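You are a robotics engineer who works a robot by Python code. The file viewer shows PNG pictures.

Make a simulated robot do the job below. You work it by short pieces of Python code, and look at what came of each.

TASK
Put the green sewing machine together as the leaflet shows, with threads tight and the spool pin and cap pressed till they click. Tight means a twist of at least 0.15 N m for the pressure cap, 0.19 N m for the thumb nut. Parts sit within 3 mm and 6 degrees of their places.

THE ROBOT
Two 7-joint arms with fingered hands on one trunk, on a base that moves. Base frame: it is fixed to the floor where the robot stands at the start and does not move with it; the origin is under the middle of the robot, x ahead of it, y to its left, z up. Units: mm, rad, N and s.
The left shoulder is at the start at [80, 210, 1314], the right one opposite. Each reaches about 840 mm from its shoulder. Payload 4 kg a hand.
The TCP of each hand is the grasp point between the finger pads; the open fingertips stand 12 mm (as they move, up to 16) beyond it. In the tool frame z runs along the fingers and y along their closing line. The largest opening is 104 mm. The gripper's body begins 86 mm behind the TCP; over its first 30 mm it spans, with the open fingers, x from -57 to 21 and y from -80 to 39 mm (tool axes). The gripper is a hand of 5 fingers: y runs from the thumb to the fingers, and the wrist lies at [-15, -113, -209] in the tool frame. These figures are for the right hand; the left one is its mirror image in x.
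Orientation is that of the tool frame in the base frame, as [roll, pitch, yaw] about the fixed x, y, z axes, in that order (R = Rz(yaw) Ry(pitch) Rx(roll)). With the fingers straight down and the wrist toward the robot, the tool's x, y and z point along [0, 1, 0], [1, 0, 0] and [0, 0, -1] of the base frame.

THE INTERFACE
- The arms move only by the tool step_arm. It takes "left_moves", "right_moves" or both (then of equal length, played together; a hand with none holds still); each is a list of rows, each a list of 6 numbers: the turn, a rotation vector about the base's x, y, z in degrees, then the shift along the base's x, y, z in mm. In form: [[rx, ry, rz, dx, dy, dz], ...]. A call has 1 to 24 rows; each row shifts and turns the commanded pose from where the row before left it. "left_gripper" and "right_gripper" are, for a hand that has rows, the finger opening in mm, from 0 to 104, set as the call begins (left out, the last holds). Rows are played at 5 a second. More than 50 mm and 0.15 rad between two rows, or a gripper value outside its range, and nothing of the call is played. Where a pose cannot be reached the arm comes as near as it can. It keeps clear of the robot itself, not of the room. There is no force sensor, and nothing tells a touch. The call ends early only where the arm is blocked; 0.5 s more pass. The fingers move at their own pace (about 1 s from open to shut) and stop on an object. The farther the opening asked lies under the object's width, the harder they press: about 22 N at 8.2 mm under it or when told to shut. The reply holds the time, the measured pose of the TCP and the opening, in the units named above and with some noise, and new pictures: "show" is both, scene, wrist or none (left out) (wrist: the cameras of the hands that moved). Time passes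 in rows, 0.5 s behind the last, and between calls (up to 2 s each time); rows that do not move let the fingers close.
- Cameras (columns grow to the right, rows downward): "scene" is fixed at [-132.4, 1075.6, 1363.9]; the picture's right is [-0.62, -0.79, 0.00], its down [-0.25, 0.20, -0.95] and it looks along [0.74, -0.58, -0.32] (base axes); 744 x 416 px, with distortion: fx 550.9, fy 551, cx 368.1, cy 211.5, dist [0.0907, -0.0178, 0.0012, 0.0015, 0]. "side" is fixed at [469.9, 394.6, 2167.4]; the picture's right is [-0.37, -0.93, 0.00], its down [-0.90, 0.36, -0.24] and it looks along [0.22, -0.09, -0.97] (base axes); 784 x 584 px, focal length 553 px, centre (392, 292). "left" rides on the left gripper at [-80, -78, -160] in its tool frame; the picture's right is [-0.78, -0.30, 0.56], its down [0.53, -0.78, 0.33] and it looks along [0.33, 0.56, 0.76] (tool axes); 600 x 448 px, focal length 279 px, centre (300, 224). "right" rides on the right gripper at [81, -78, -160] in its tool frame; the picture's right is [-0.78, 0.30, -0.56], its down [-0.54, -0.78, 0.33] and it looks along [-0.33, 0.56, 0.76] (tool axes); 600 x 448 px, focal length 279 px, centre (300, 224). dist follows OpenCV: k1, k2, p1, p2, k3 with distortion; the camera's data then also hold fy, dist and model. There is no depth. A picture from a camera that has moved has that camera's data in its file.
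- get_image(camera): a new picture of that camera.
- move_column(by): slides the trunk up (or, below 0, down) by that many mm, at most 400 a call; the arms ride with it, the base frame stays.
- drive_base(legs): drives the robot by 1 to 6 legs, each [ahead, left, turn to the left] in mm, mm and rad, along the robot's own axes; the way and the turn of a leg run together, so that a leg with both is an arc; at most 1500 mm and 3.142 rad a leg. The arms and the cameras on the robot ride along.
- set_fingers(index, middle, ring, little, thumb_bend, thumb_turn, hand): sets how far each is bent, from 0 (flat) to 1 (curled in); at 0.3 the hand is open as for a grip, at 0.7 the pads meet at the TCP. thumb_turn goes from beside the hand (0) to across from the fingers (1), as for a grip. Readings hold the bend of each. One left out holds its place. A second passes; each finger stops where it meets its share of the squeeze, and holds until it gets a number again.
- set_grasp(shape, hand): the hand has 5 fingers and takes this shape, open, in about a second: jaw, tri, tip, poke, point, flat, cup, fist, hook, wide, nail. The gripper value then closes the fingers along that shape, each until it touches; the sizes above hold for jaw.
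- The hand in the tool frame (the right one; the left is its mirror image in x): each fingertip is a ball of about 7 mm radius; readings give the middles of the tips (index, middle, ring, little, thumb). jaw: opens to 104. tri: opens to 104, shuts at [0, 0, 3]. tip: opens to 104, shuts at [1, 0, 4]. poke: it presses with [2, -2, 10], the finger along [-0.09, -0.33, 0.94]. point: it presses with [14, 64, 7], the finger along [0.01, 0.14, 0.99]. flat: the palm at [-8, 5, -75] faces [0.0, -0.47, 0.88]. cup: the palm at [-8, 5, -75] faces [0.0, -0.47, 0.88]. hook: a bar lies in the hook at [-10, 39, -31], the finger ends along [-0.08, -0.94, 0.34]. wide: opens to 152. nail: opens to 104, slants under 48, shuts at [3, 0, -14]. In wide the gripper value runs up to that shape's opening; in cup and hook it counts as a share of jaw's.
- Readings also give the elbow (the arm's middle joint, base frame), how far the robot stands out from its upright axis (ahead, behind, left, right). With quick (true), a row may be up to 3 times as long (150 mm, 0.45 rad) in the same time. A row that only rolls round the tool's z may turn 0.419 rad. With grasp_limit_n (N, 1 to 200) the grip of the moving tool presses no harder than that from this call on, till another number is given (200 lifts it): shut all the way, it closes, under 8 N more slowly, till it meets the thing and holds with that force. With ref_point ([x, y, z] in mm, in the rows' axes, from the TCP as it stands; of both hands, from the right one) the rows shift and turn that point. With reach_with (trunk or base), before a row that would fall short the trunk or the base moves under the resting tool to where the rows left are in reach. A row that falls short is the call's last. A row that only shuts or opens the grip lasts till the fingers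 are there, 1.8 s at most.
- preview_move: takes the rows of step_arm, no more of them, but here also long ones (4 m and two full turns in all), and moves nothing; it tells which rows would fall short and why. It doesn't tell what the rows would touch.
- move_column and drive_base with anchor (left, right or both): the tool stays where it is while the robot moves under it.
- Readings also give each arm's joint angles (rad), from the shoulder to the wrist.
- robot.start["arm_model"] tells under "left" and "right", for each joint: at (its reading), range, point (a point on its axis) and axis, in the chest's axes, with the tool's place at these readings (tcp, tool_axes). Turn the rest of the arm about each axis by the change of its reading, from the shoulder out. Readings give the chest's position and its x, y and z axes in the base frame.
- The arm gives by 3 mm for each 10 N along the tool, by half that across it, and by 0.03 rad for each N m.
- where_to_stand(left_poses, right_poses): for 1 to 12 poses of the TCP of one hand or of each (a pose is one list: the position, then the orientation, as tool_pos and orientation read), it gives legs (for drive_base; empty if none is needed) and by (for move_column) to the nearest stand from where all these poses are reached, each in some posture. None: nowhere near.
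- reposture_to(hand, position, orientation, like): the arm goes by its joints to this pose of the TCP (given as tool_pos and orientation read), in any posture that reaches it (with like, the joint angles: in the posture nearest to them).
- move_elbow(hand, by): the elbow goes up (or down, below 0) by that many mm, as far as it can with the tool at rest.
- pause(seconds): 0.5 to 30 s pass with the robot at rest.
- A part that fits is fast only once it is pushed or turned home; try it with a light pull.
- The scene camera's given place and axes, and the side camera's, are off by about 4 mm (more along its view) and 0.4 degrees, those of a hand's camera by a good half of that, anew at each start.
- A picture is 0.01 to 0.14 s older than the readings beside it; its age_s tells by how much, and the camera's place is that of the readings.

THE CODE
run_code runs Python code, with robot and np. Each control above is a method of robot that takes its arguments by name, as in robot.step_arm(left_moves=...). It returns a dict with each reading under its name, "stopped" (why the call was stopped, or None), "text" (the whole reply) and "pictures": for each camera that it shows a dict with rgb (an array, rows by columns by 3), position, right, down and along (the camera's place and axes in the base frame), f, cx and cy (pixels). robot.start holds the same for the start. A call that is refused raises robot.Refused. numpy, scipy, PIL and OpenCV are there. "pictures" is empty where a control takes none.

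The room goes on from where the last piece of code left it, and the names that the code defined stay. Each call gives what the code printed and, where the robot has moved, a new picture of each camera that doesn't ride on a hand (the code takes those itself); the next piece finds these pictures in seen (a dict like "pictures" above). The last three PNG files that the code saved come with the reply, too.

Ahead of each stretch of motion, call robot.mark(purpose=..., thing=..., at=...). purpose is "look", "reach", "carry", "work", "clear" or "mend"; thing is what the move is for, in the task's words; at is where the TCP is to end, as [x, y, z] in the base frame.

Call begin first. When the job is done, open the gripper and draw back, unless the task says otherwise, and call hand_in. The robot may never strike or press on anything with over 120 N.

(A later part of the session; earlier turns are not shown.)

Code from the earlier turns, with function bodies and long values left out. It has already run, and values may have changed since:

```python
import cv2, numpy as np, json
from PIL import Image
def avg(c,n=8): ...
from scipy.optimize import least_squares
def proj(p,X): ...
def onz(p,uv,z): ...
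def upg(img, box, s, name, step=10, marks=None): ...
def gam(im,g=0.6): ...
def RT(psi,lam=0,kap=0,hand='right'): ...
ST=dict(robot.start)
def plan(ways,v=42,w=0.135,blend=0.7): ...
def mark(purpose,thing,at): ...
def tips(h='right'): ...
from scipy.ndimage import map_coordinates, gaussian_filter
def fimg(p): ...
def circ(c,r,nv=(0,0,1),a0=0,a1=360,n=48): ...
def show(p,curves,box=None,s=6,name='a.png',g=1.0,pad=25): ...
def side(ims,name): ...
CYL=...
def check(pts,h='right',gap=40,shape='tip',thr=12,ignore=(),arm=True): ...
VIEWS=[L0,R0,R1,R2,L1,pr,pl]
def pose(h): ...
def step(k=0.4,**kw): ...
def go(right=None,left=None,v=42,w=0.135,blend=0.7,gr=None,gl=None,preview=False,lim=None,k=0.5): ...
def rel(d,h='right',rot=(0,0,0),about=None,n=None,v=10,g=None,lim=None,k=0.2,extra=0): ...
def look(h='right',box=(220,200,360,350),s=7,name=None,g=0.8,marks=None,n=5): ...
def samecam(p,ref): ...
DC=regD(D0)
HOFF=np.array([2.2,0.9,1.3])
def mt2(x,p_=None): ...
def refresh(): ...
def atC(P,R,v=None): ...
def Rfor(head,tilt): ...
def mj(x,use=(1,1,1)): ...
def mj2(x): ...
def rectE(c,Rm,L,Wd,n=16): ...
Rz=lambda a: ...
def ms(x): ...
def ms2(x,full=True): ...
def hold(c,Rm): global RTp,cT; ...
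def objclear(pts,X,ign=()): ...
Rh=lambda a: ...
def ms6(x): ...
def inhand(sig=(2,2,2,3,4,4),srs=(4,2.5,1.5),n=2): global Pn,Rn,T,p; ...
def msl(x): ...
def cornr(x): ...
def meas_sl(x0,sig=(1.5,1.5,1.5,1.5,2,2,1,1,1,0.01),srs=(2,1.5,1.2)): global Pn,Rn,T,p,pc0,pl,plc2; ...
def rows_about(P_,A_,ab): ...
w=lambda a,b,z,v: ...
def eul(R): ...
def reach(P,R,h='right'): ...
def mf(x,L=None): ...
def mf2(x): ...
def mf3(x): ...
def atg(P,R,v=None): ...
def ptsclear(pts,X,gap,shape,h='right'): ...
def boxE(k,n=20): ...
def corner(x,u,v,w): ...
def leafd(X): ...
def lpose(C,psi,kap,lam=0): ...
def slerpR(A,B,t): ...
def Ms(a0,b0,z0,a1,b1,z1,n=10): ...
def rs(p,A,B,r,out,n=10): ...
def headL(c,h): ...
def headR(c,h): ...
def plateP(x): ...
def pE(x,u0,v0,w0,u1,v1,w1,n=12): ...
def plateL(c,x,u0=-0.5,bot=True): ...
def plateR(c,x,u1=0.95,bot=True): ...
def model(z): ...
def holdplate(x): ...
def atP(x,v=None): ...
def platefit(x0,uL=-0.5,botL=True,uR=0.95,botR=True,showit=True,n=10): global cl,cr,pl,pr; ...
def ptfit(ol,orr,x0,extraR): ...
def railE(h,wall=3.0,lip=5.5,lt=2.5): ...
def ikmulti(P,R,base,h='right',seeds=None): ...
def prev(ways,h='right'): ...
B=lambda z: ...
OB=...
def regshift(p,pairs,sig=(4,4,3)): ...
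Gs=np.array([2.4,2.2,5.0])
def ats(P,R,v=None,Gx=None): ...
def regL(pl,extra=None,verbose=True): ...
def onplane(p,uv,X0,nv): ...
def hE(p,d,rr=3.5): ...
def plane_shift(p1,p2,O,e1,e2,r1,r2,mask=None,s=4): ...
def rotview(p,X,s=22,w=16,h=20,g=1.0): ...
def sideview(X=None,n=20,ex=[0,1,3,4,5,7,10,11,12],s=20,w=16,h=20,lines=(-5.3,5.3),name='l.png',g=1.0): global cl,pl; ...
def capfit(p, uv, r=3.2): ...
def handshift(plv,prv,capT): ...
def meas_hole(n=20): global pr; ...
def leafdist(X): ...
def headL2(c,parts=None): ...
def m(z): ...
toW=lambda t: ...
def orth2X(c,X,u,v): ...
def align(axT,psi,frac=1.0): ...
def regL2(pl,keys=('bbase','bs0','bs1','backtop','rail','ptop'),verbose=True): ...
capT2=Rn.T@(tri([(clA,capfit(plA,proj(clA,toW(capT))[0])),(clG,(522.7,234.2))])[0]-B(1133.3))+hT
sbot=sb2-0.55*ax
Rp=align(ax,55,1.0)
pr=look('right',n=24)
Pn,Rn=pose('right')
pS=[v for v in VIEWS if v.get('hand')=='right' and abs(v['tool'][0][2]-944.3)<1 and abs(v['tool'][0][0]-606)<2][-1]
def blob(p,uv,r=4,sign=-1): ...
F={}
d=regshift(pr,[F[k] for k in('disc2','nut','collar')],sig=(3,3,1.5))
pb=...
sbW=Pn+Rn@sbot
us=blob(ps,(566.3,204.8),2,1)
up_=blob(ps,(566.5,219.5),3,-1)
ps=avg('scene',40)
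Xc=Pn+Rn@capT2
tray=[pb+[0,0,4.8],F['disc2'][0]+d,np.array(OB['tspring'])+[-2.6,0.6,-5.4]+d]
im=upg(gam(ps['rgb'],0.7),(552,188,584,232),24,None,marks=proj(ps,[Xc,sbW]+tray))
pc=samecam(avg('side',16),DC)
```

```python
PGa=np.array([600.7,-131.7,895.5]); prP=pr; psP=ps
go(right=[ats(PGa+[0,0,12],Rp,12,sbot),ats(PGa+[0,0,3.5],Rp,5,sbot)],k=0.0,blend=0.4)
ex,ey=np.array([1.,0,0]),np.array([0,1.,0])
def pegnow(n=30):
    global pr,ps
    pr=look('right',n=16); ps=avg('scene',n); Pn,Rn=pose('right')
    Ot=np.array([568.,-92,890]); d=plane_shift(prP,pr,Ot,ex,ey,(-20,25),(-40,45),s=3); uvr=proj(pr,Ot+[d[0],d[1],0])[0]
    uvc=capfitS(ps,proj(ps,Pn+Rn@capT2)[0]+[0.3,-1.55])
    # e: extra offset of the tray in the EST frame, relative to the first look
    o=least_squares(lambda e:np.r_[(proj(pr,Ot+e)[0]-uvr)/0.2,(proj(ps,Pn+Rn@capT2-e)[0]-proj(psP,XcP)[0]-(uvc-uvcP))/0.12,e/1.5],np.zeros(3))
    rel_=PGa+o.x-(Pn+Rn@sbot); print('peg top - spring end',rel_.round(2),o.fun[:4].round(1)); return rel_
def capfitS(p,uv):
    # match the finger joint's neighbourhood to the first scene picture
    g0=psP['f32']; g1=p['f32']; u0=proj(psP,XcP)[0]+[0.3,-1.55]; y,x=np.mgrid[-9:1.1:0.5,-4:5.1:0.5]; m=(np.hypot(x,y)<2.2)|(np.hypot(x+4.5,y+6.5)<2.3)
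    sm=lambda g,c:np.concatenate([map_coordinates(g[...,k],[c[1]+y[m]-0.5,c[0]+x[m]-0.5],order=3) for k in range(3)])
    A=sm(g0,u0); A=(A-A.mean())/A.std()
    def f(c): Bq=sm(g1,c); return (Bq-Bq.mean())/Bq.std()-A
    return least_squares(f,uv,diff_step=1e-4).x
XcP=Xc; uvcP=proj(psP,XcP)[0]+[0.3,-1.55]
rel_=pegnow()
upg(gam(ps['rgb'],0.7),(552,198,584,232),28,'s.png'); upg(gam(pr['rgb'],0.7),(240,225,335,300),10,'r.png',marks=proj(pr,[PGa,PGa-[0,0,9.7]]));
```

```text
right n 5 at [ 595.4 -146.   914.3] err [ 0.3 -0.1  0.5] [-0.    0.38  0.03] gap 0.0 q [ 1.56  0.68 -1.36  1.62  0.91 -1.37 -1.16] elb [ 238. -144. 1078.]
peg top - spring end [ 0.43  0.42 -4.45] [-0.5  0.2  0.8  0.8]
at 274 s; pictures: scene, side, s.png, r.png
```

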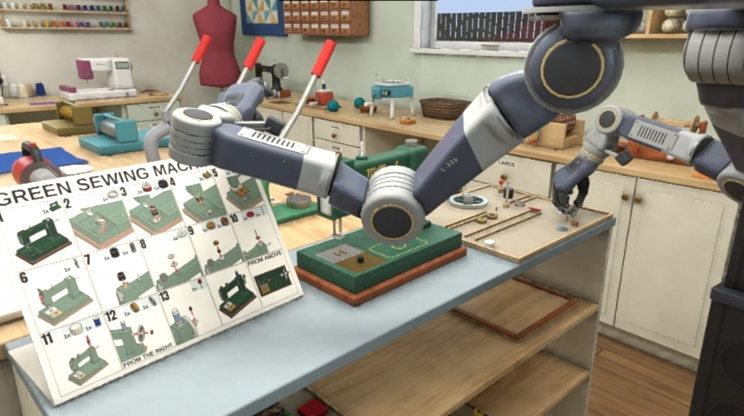

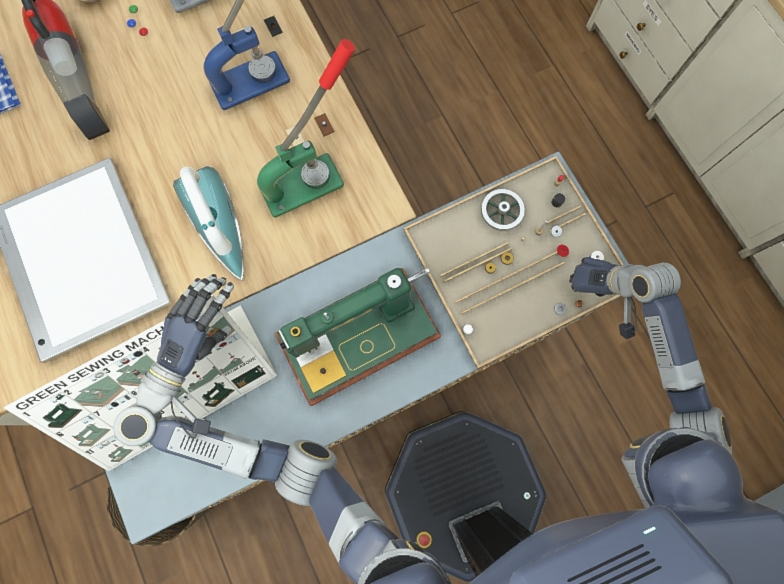

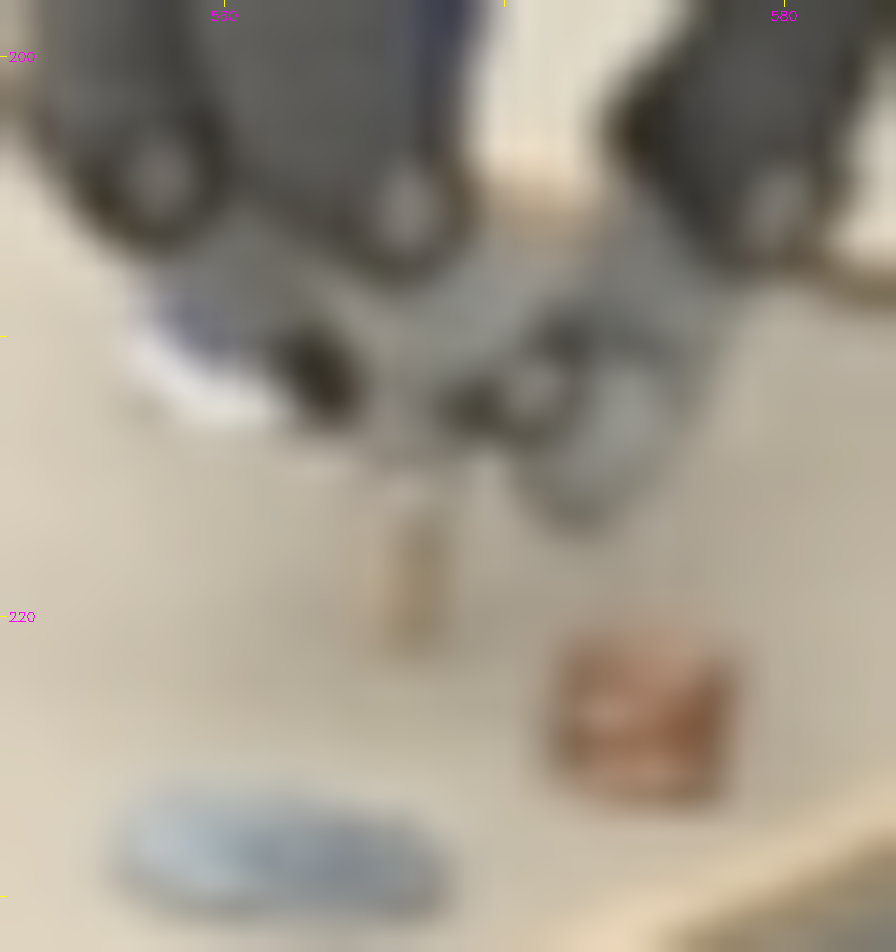

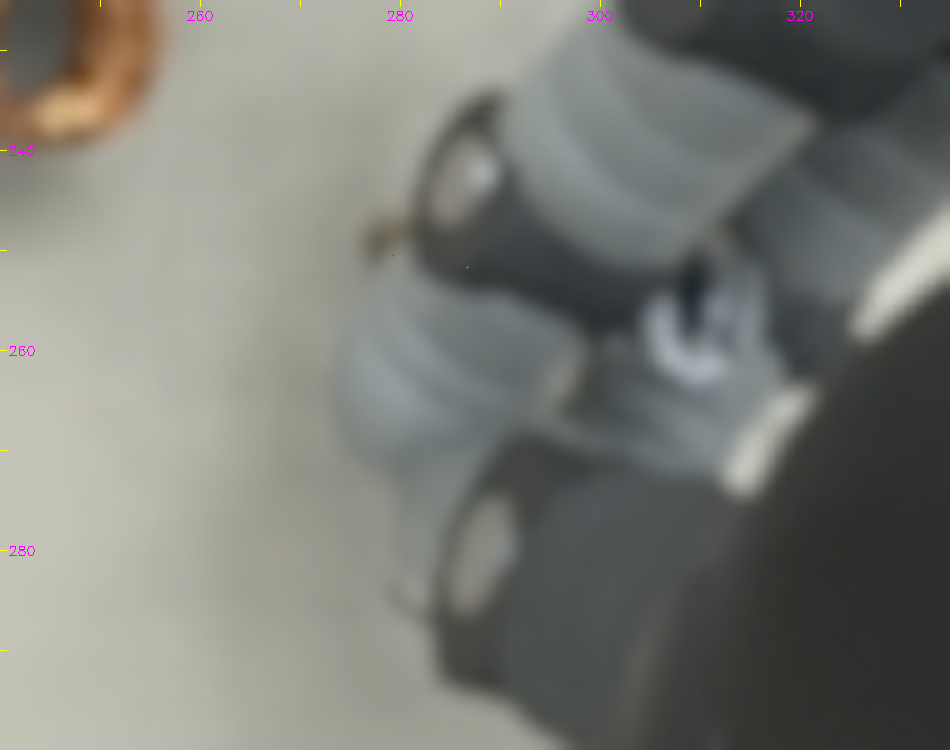

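```python
prQ=pr
r=step(k=0,right_moves=[[0,0,0,0.35,0.65,-2.5],[0,0,0,0,0,-2.5],[0,0,0,0,0,-2.5]]); print(step.dev.round(1),tips())
rel_=pegnow()
upg(gam(ps['rgb'],0.7),(552,198,584,232),28,'s.png'); side([upg(gam(p['rgb'],0.6),(290,240,325,275),16,None) for p in(prQ,pr)],'r.png')
```

```text
[-0.6 -0.9  0.5] [[  7.7   4.2   3.5]
 [ -9.5   7.2   2.9]
 [-25.6  -5.9 -59.6]
 [-37.2  -6.7 -66.7]
 [  0.4  -2.2   1.3]]
peg top - spring end [0.23 0.35 3.37] [-0.3  0.1  0.4  0.5]
at 275 s; pictures: scene, side, s.png, r.png
```

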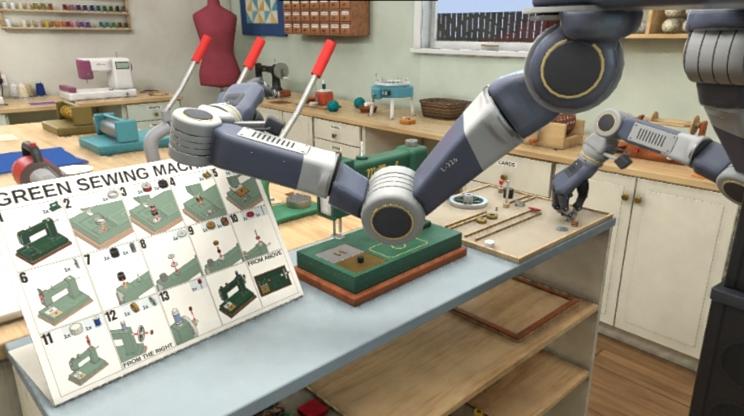

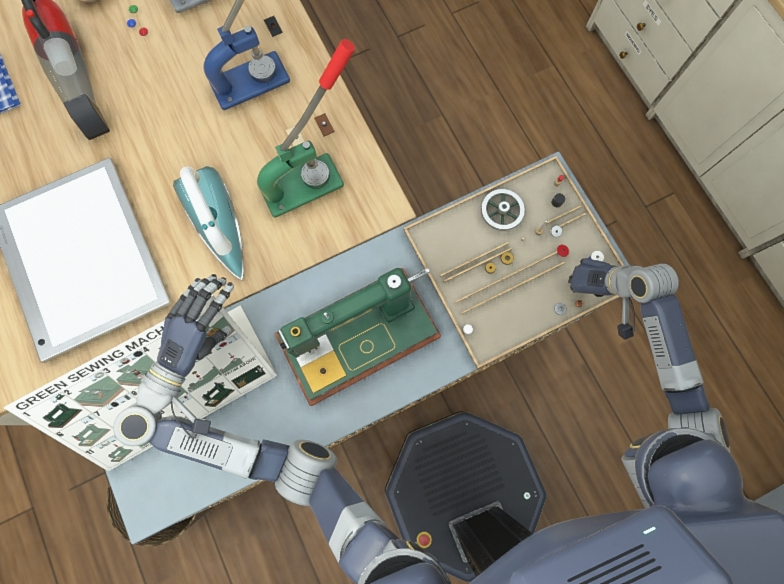

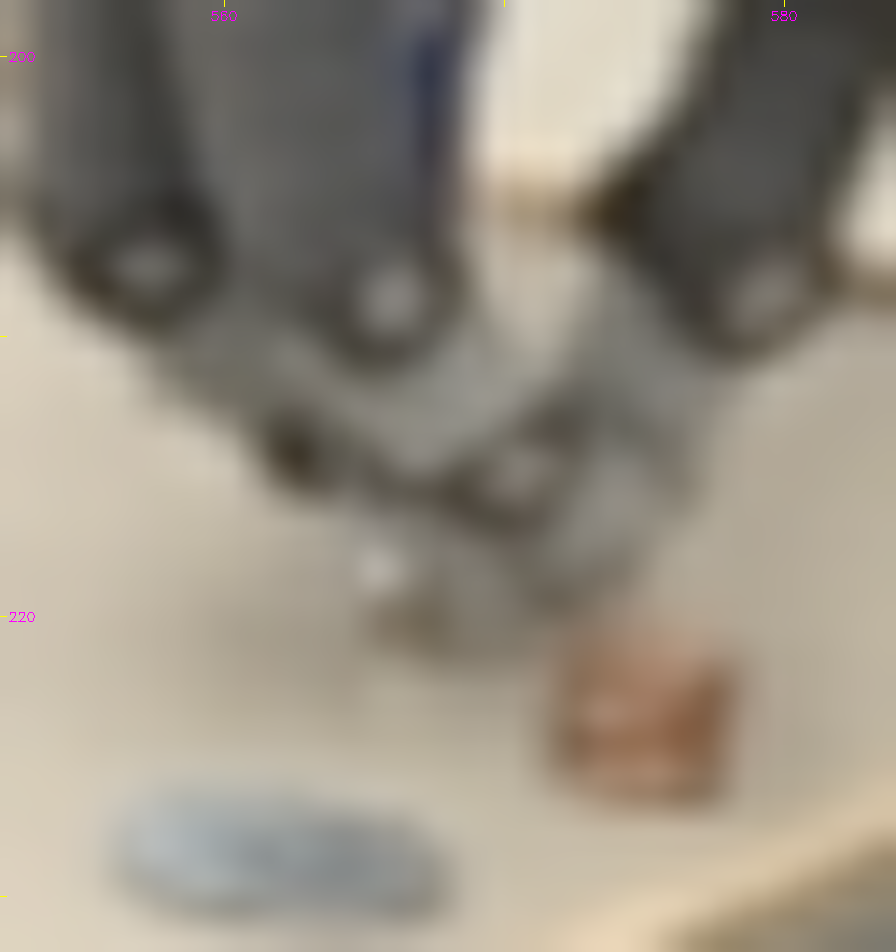

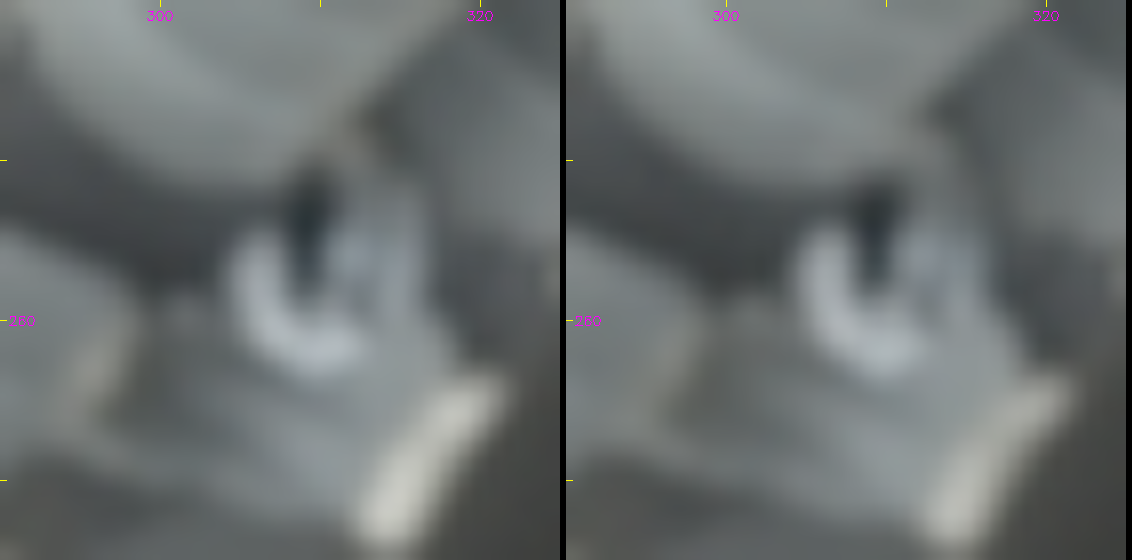

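```python
r=step(k=0,right_moves=[[0,0,0,0,0,-3.6]]); print(step.dev.round(1))
Pn,Rn=pose('right'); hy=np.array([np.cos(np.radians(55)),np.sin(np.radians(55)),0])
r=step(k=0,right_moves=[[0,0,0,*map(float,-5*hy)]]*5); print(step.dev.round(1),tips())
pr=look('right',n=16); ps=avg('scene',24)
upg(gam(ps['rgb'],0.7),(552,198,590,232),24,'s.png'); upg(gam(pr['rgb'],0.7),(240,195,345,300),10,'r.png',marks=proj(pr,[PGa,PGa-[0,0,9.7],PGa+[0,0,12.8]]));
```

```text
[-0.7 -1.2  0.1]
[ 0.3 -0.1  1. ] [[  9.    4.5   3.6]
 [ -9.    7.7   2.4]
 [-25.6  -5.9 -59.6]
 [-37.2  -6.7 -66.7]
 [  0.4  -2.2   1.3]]
at 277 s; pictures: scene, side, s.png, r.png
```

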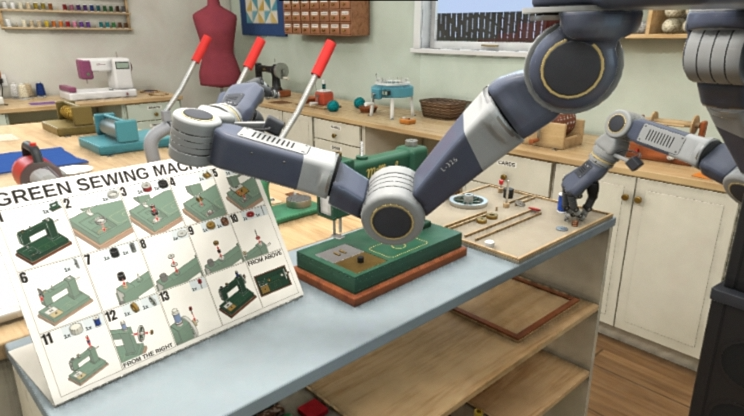

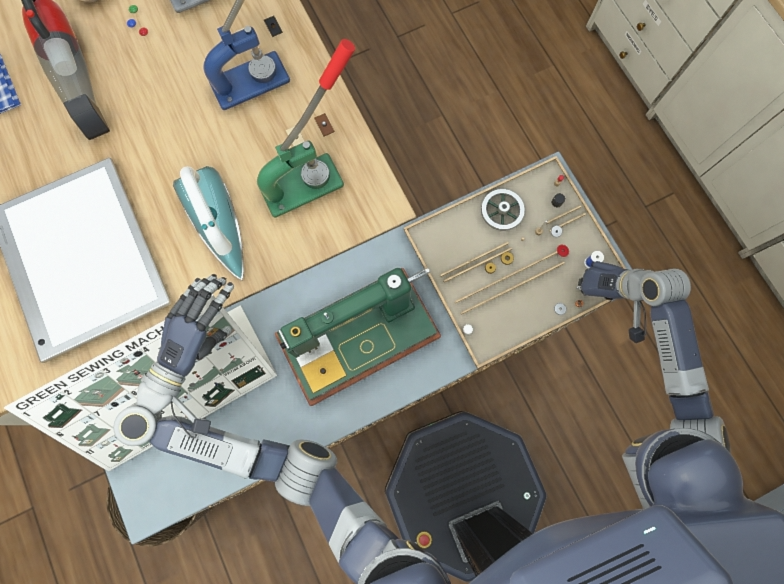

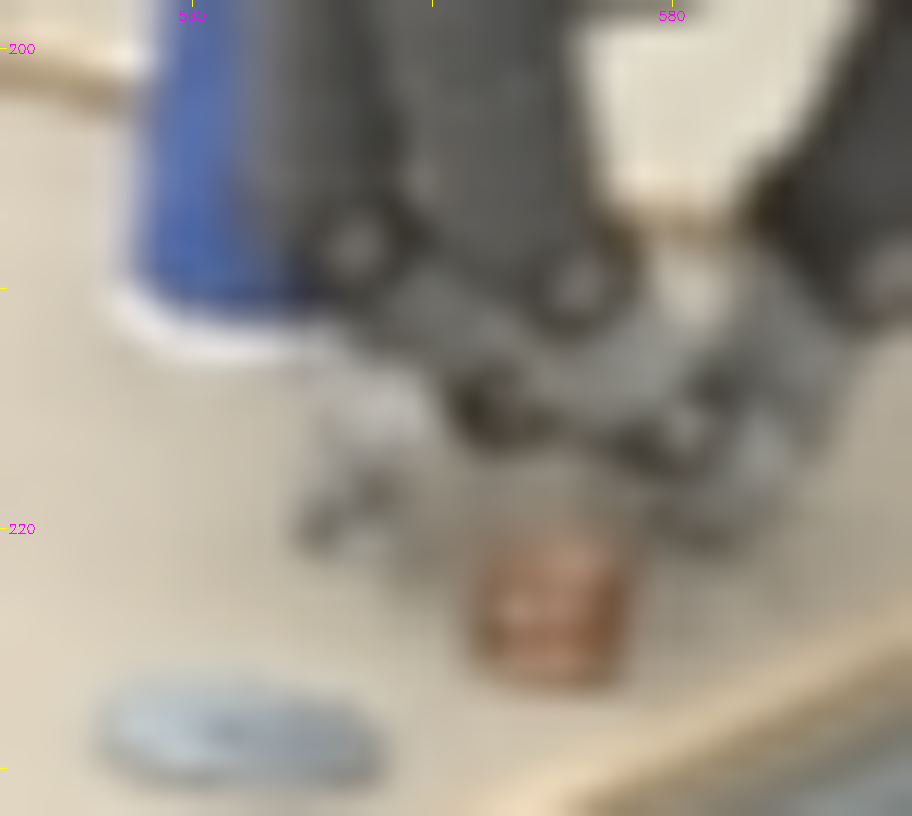

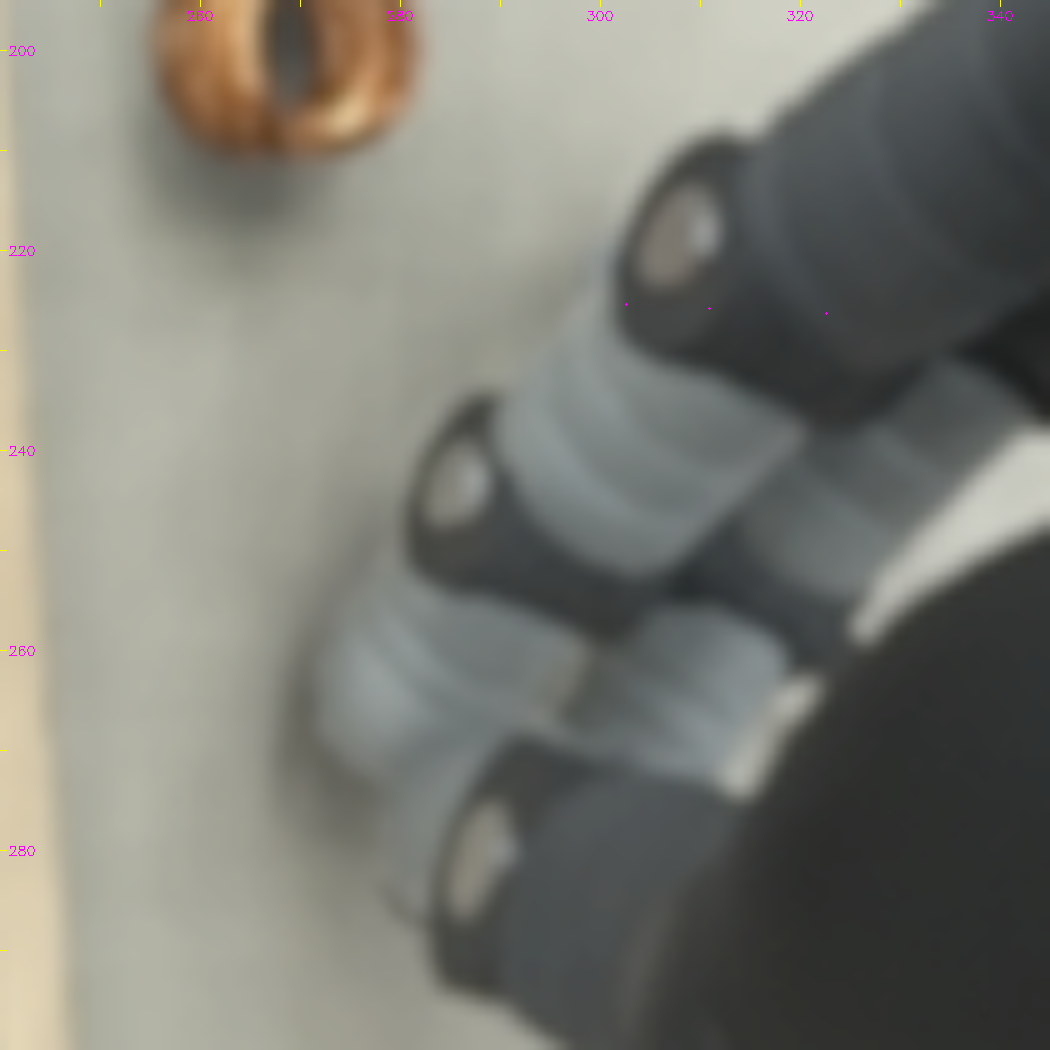

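```python
Rs=RT(50); SPa=np.array([601.3,-131.2,907.5]); Pn,Rn=pose('right'); Pp=Pn+Rn@Gs
way=[ats(Pp+[0,0,10]-3*hy,Rn,8),ats(Pp+[0,0,34],slerpR(Rn,Rs,0.4),14),ats(SPa+[0,0,24],Rs,14)]
pts=plan({'right':way}); CYL['pspring'][:2]=SPa[:2]; check(pts['right'],gap=2,shape='tri',thr=12,ignore=('table',))
mark('reach','presser spring',ats(SPa-[0,0,5.5],Rs)[0])
go(right=way,k=0.4)
pr=look('right',n=20); Pn,Rn=pose('right')
show(pr,[circ(SPa,4.65,n=16),circ(SPa-[0,0,22.5],4.65,n=16)],box=(190,200,330,320),s=8,name='r.png',g=0.9);
```

```text
clear 8 ikerr 0.0 {'index/pspring': (np.float64(1.6), 0), 'others/spool': (np.float64(6.7), 0), 'others/pspring': (np.float64(2.7), 0)} [ 1.49  0.73 -1.17  1.42  1.26 -1.47 -1.17]
right n 8 at [ 600.4 -134.8  936.7] err [-1.3 -0.4  0.2] [-0.02  0.24 -0.32] gap 0.0 q [ 1.48  0.72 -1.16  1.43  1.25 -1.48 -1.16] elb [ 252. -150. 1086.]
at 279 s; pictures: scene, side, r.png
```

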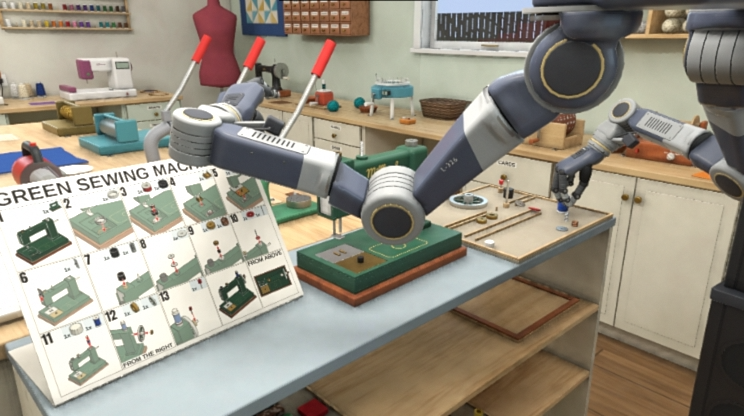

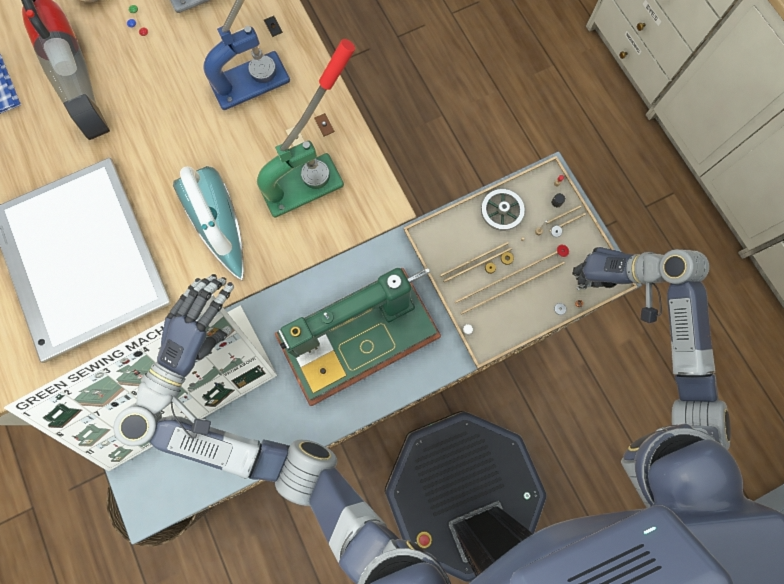

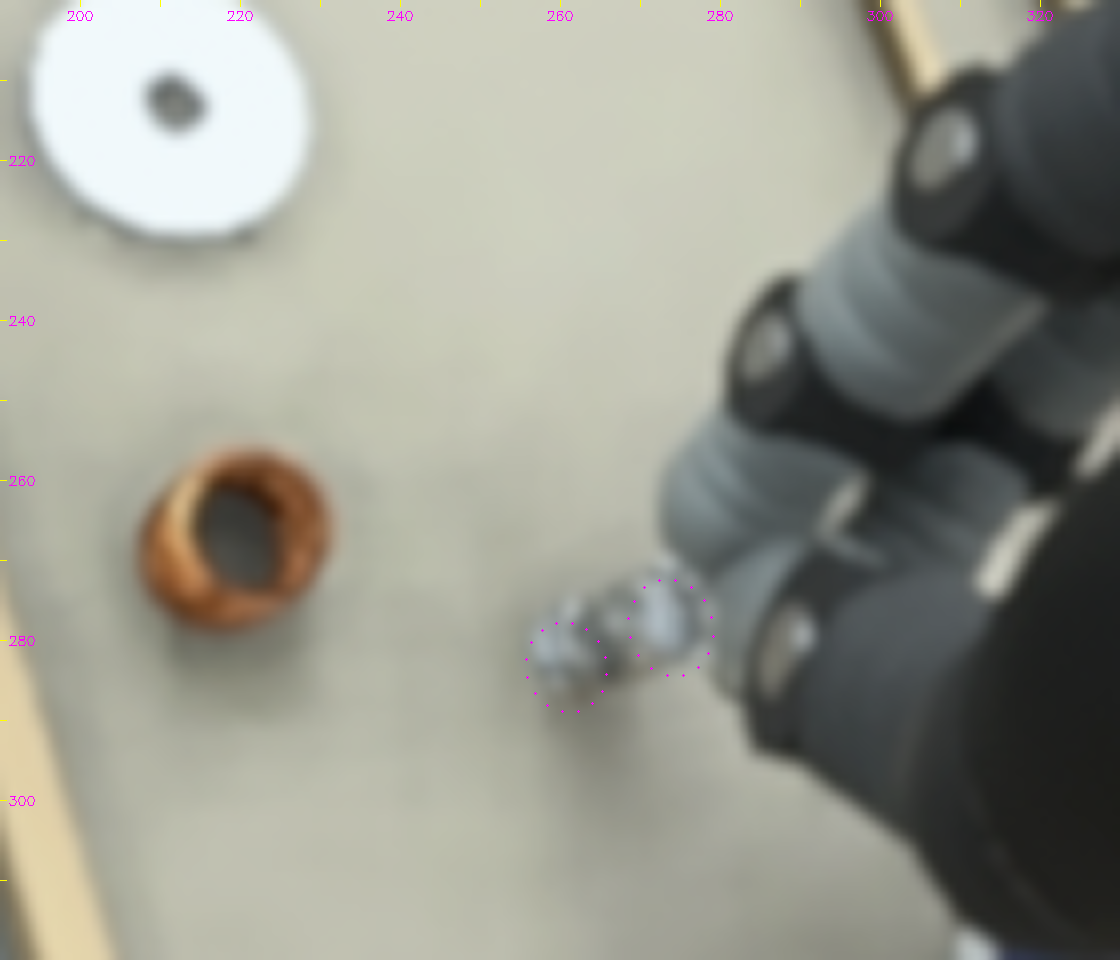

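```python
d=regshift(pr,[(F[k][0],blob(pr,proj(pr,F[k][0])[0],r_)) for k,r_ in(('disc2',6),('nut',3),('collar',4))],sig=(3,3,1.5))
zt=907.5+d[2]+0.7; t1=onz(pr,(273.6,277),zt); b1=onz(pr,(260.6,281.3),zt-22.5); print(t1,b1)
SPa=np.r_[(t1[:2]+b1[:2])/2,zt]
go(right=[ats(SPa+[0,0,16],Rs,4),ats(SPa+[0,0,-5.5],Rs,9)],gr=20,lim=3,k=0.3)
pr=look('right',n=14); Pn,Rn=pose('right'); T=Pn+(tips()+HOFF)@Rn.T; print(tips())
show(pr,[circ(SPa,4.65,n=16),circ(SPa-[0,0,22.5],4.65,n=16)]+[circ(t,7.3,nv=t-pr['position'],n=20) for t in T[[0,1,4]]],box=(255,230,325,315),s=12,name='r.png',g=0.8);
ps=avg('scene',24); upg(gam(ps['rgb'],0.7),(552,198,590,232),24,'s.png');
```

```text
shift [-0.  -0.1  0.1] sd [0.7 0.6 0.9] [-0.3 -0.5  0.3  0.3  0.1  0.5]
[ 600.864 -130.171  908.337] [ 601.092 -129.576  885.837]
right n 6 at [ 601.5 -132.9  908.2] err [0.1 0.2 0.3] [0.04 0.23 0.24] gap 19.7 q [ 1.49  0.69 -1.19  1.38  1.24 -1.42 -1.23] elb [ 251. -143. 1077.]
[[  8.9  17.    3.7]
 [ -9.1  17.5   3.4]
 [-25.   -7.  -55.2]
 [-36.1  -8.  -61.6]
 [ -0.4 -17.3   2.9]]
at 280 s; pictures: scene, side, r.png, s.png
```

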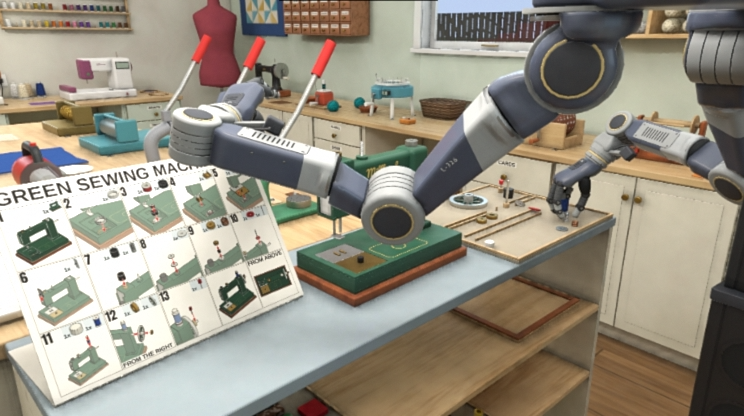

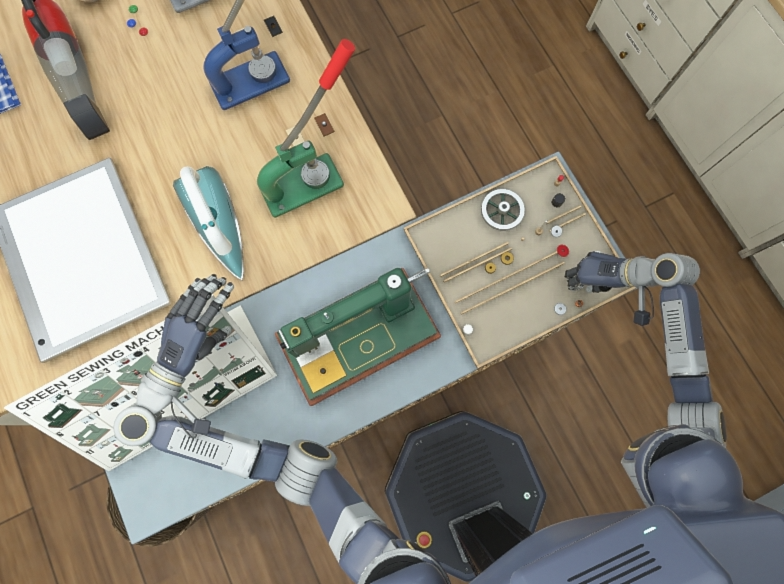

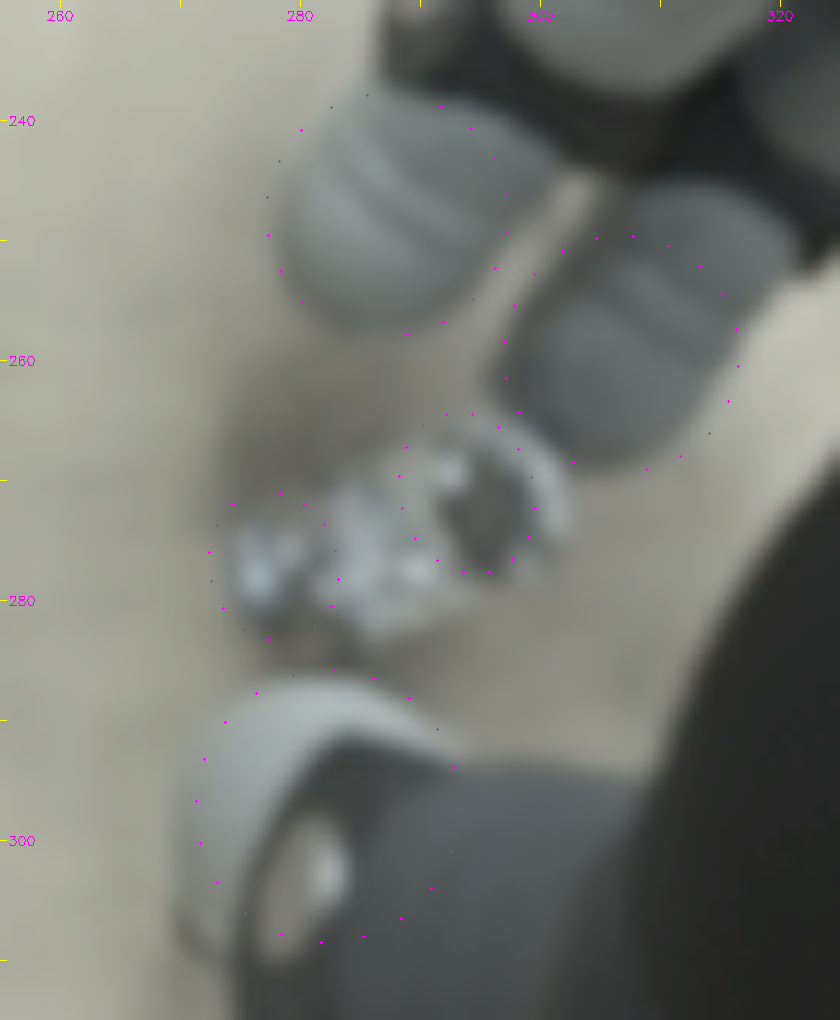

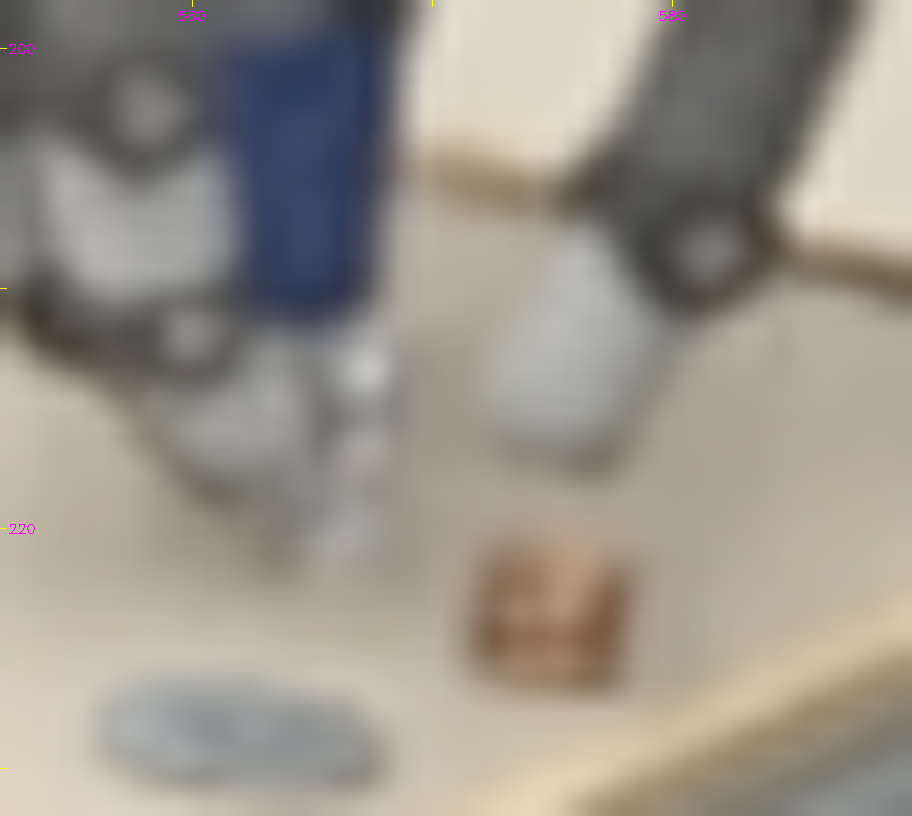

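```python
r=step(k=0,right_moves=[[0,0,0,*map(float,-0.7*Rn[:,0]+[0,0,-0.4])]]+[[0]*6]*3,right_gripper=2.5,grasp_limit_n=3); print(step.dev.round(1),r['right_finger_gap'],tips())
pr=look('right',n=14); Pn,Rn=pose('right'); T=Pn+(tips()+HOFF)@Rn.T
show(pr,[circ(Pn+Rn@[2.1,2.2,-0.7],4,n=16)],box=(255,230,325,315),s=12,name='r.png',g=0.7);
ps=avg('scene',24); upg(gam(ps['rgb'],0.7),(552,198,590,232),24,'s.png');
```

```text
[-0.5  0.4  0.6] 7.2 [[  8.9   9.9   3.1]
 [ -8.5   9.2   4. ]
 [-24.9  -6.3 -59.3]
 [-36.8  -7.2 -66.3]
 [  0.5  -9.9   2.2]]
at 282 s; pictures: scene, side, r.png, s.png
```

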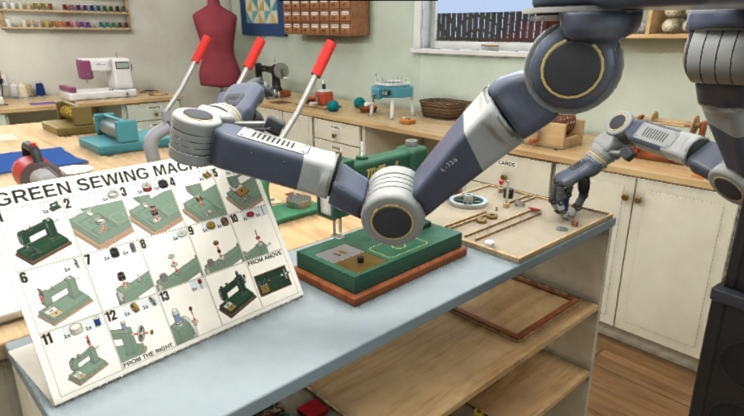

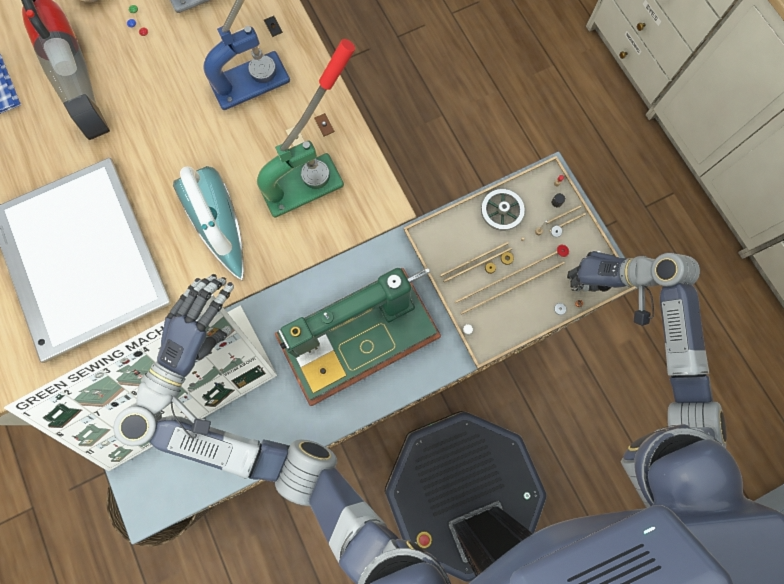

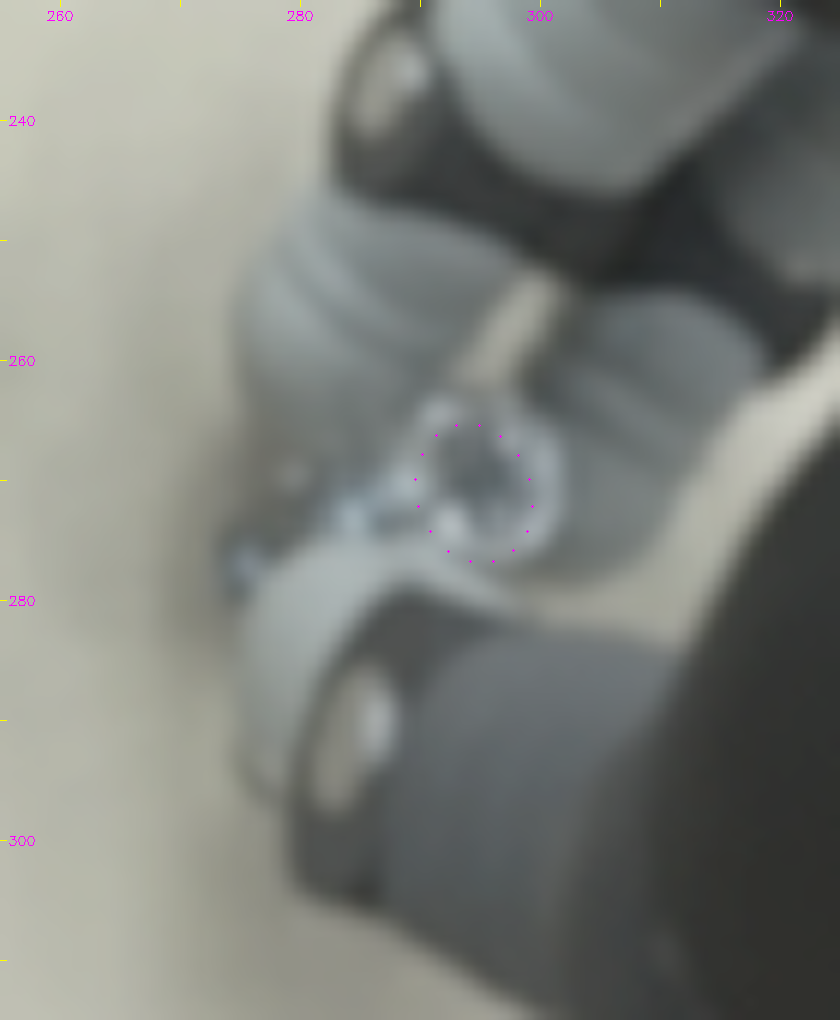

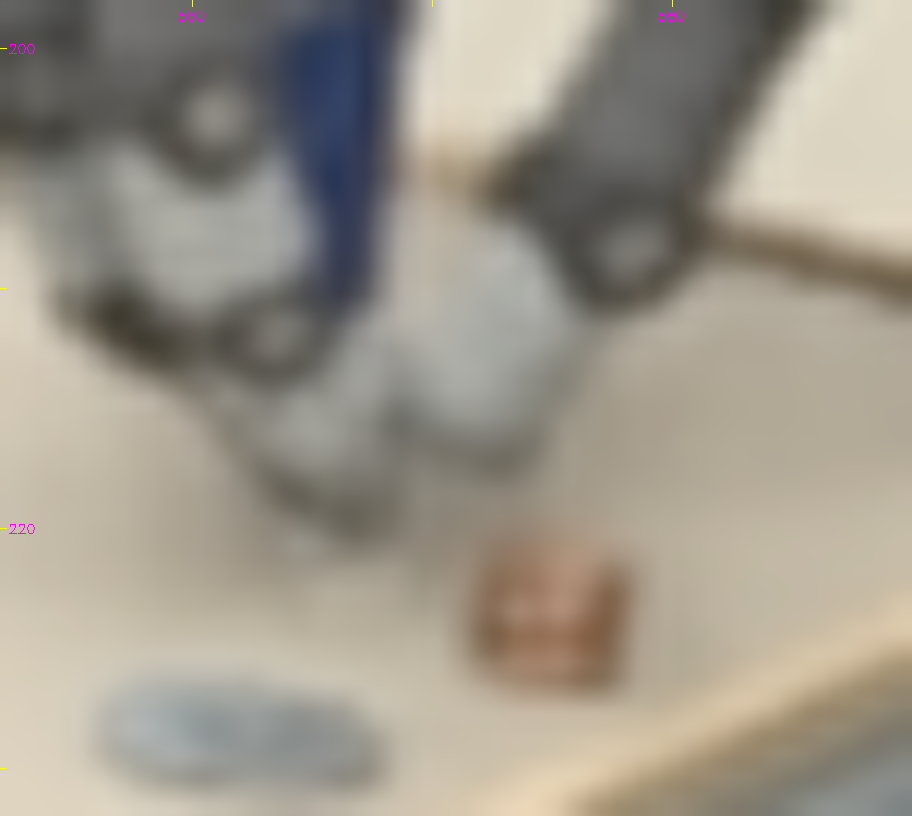

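```python
import inspect
p0=look('right',box=(240,220,360,330),s=8,name='a.png')
Image.fromarray(p0['rgb']).save('b.png')
pl=avg('left',4); Image.fromarray(pl['rgb']).save('c.png')
print(pose('right'), ST['right_finger_gap'])
```

```text
(array([ 601.961, -133.476,  907.538]), array([[-0.767,  0.642, -0.001],
       [ 0.642,  0.767,  0.   ],
       [ 0.001, -0.001, -1.   ]])) 7.2
at 282 s; pictures: a.png, b.png, c.png
```

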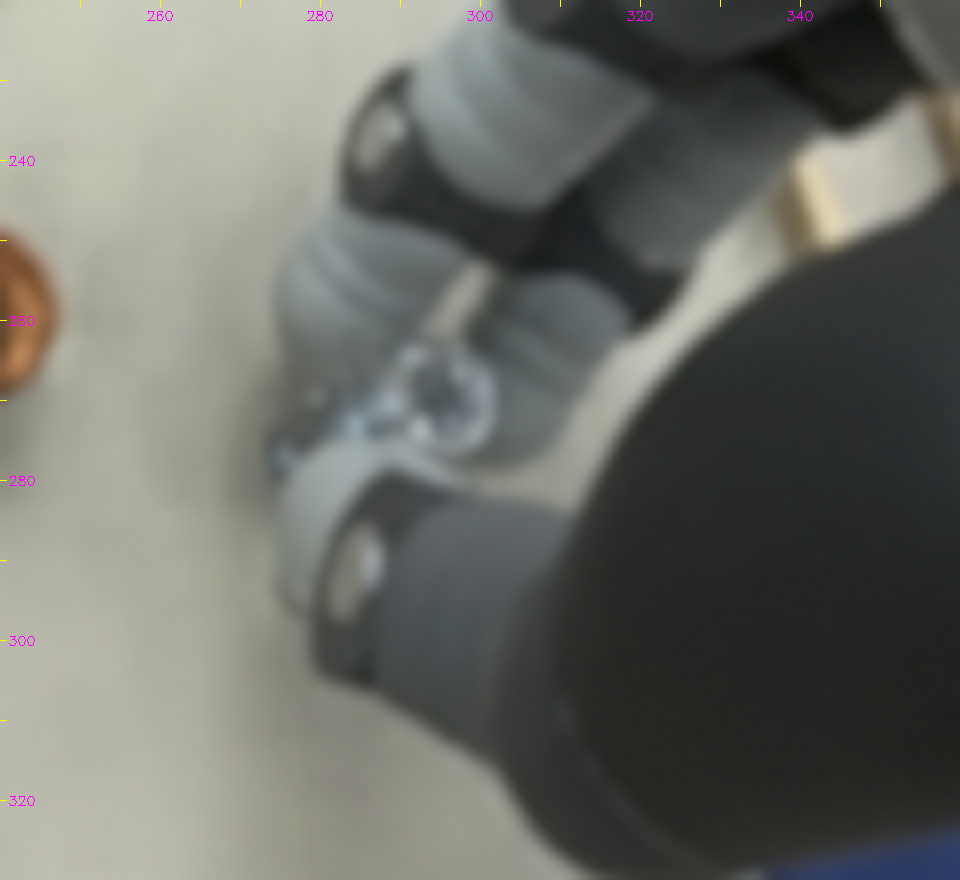

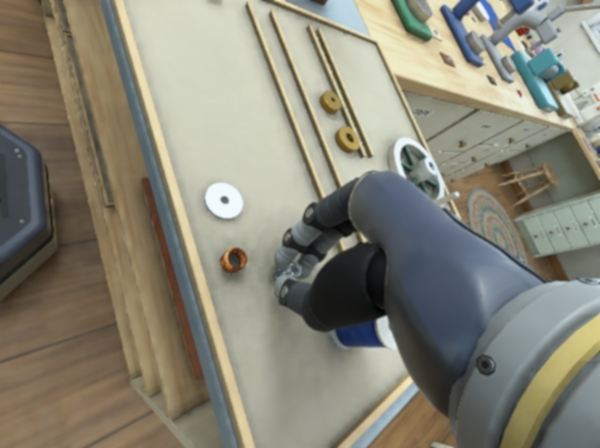

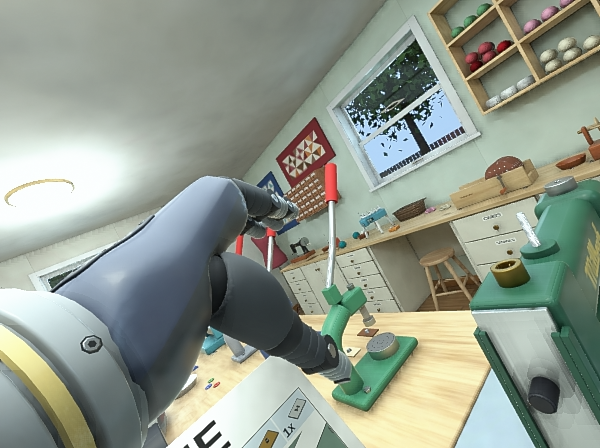

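```python
BE=np.array([695.6,504.4,1133.3])
mark('carry','presser spring',B(1160))
rel((0,0,40),n=4,k=0.4)
p1=look('right',box=(240,220,360,330),s=8,name='a.png')
print(tips('right')[[0,1,4]])
```

```text
est [ 601.5 -133.5  947.6] dev [-1.2 -0.2  0.1] [-0.06  0.15  0.1 ] gap 4.9
[[ 8.2  9.5  4. ]
 [-8.9  7.6  3.8]
 [-0.3 -9.8  3.3]]
at 283 s; pictures: scene, side, a.png
```

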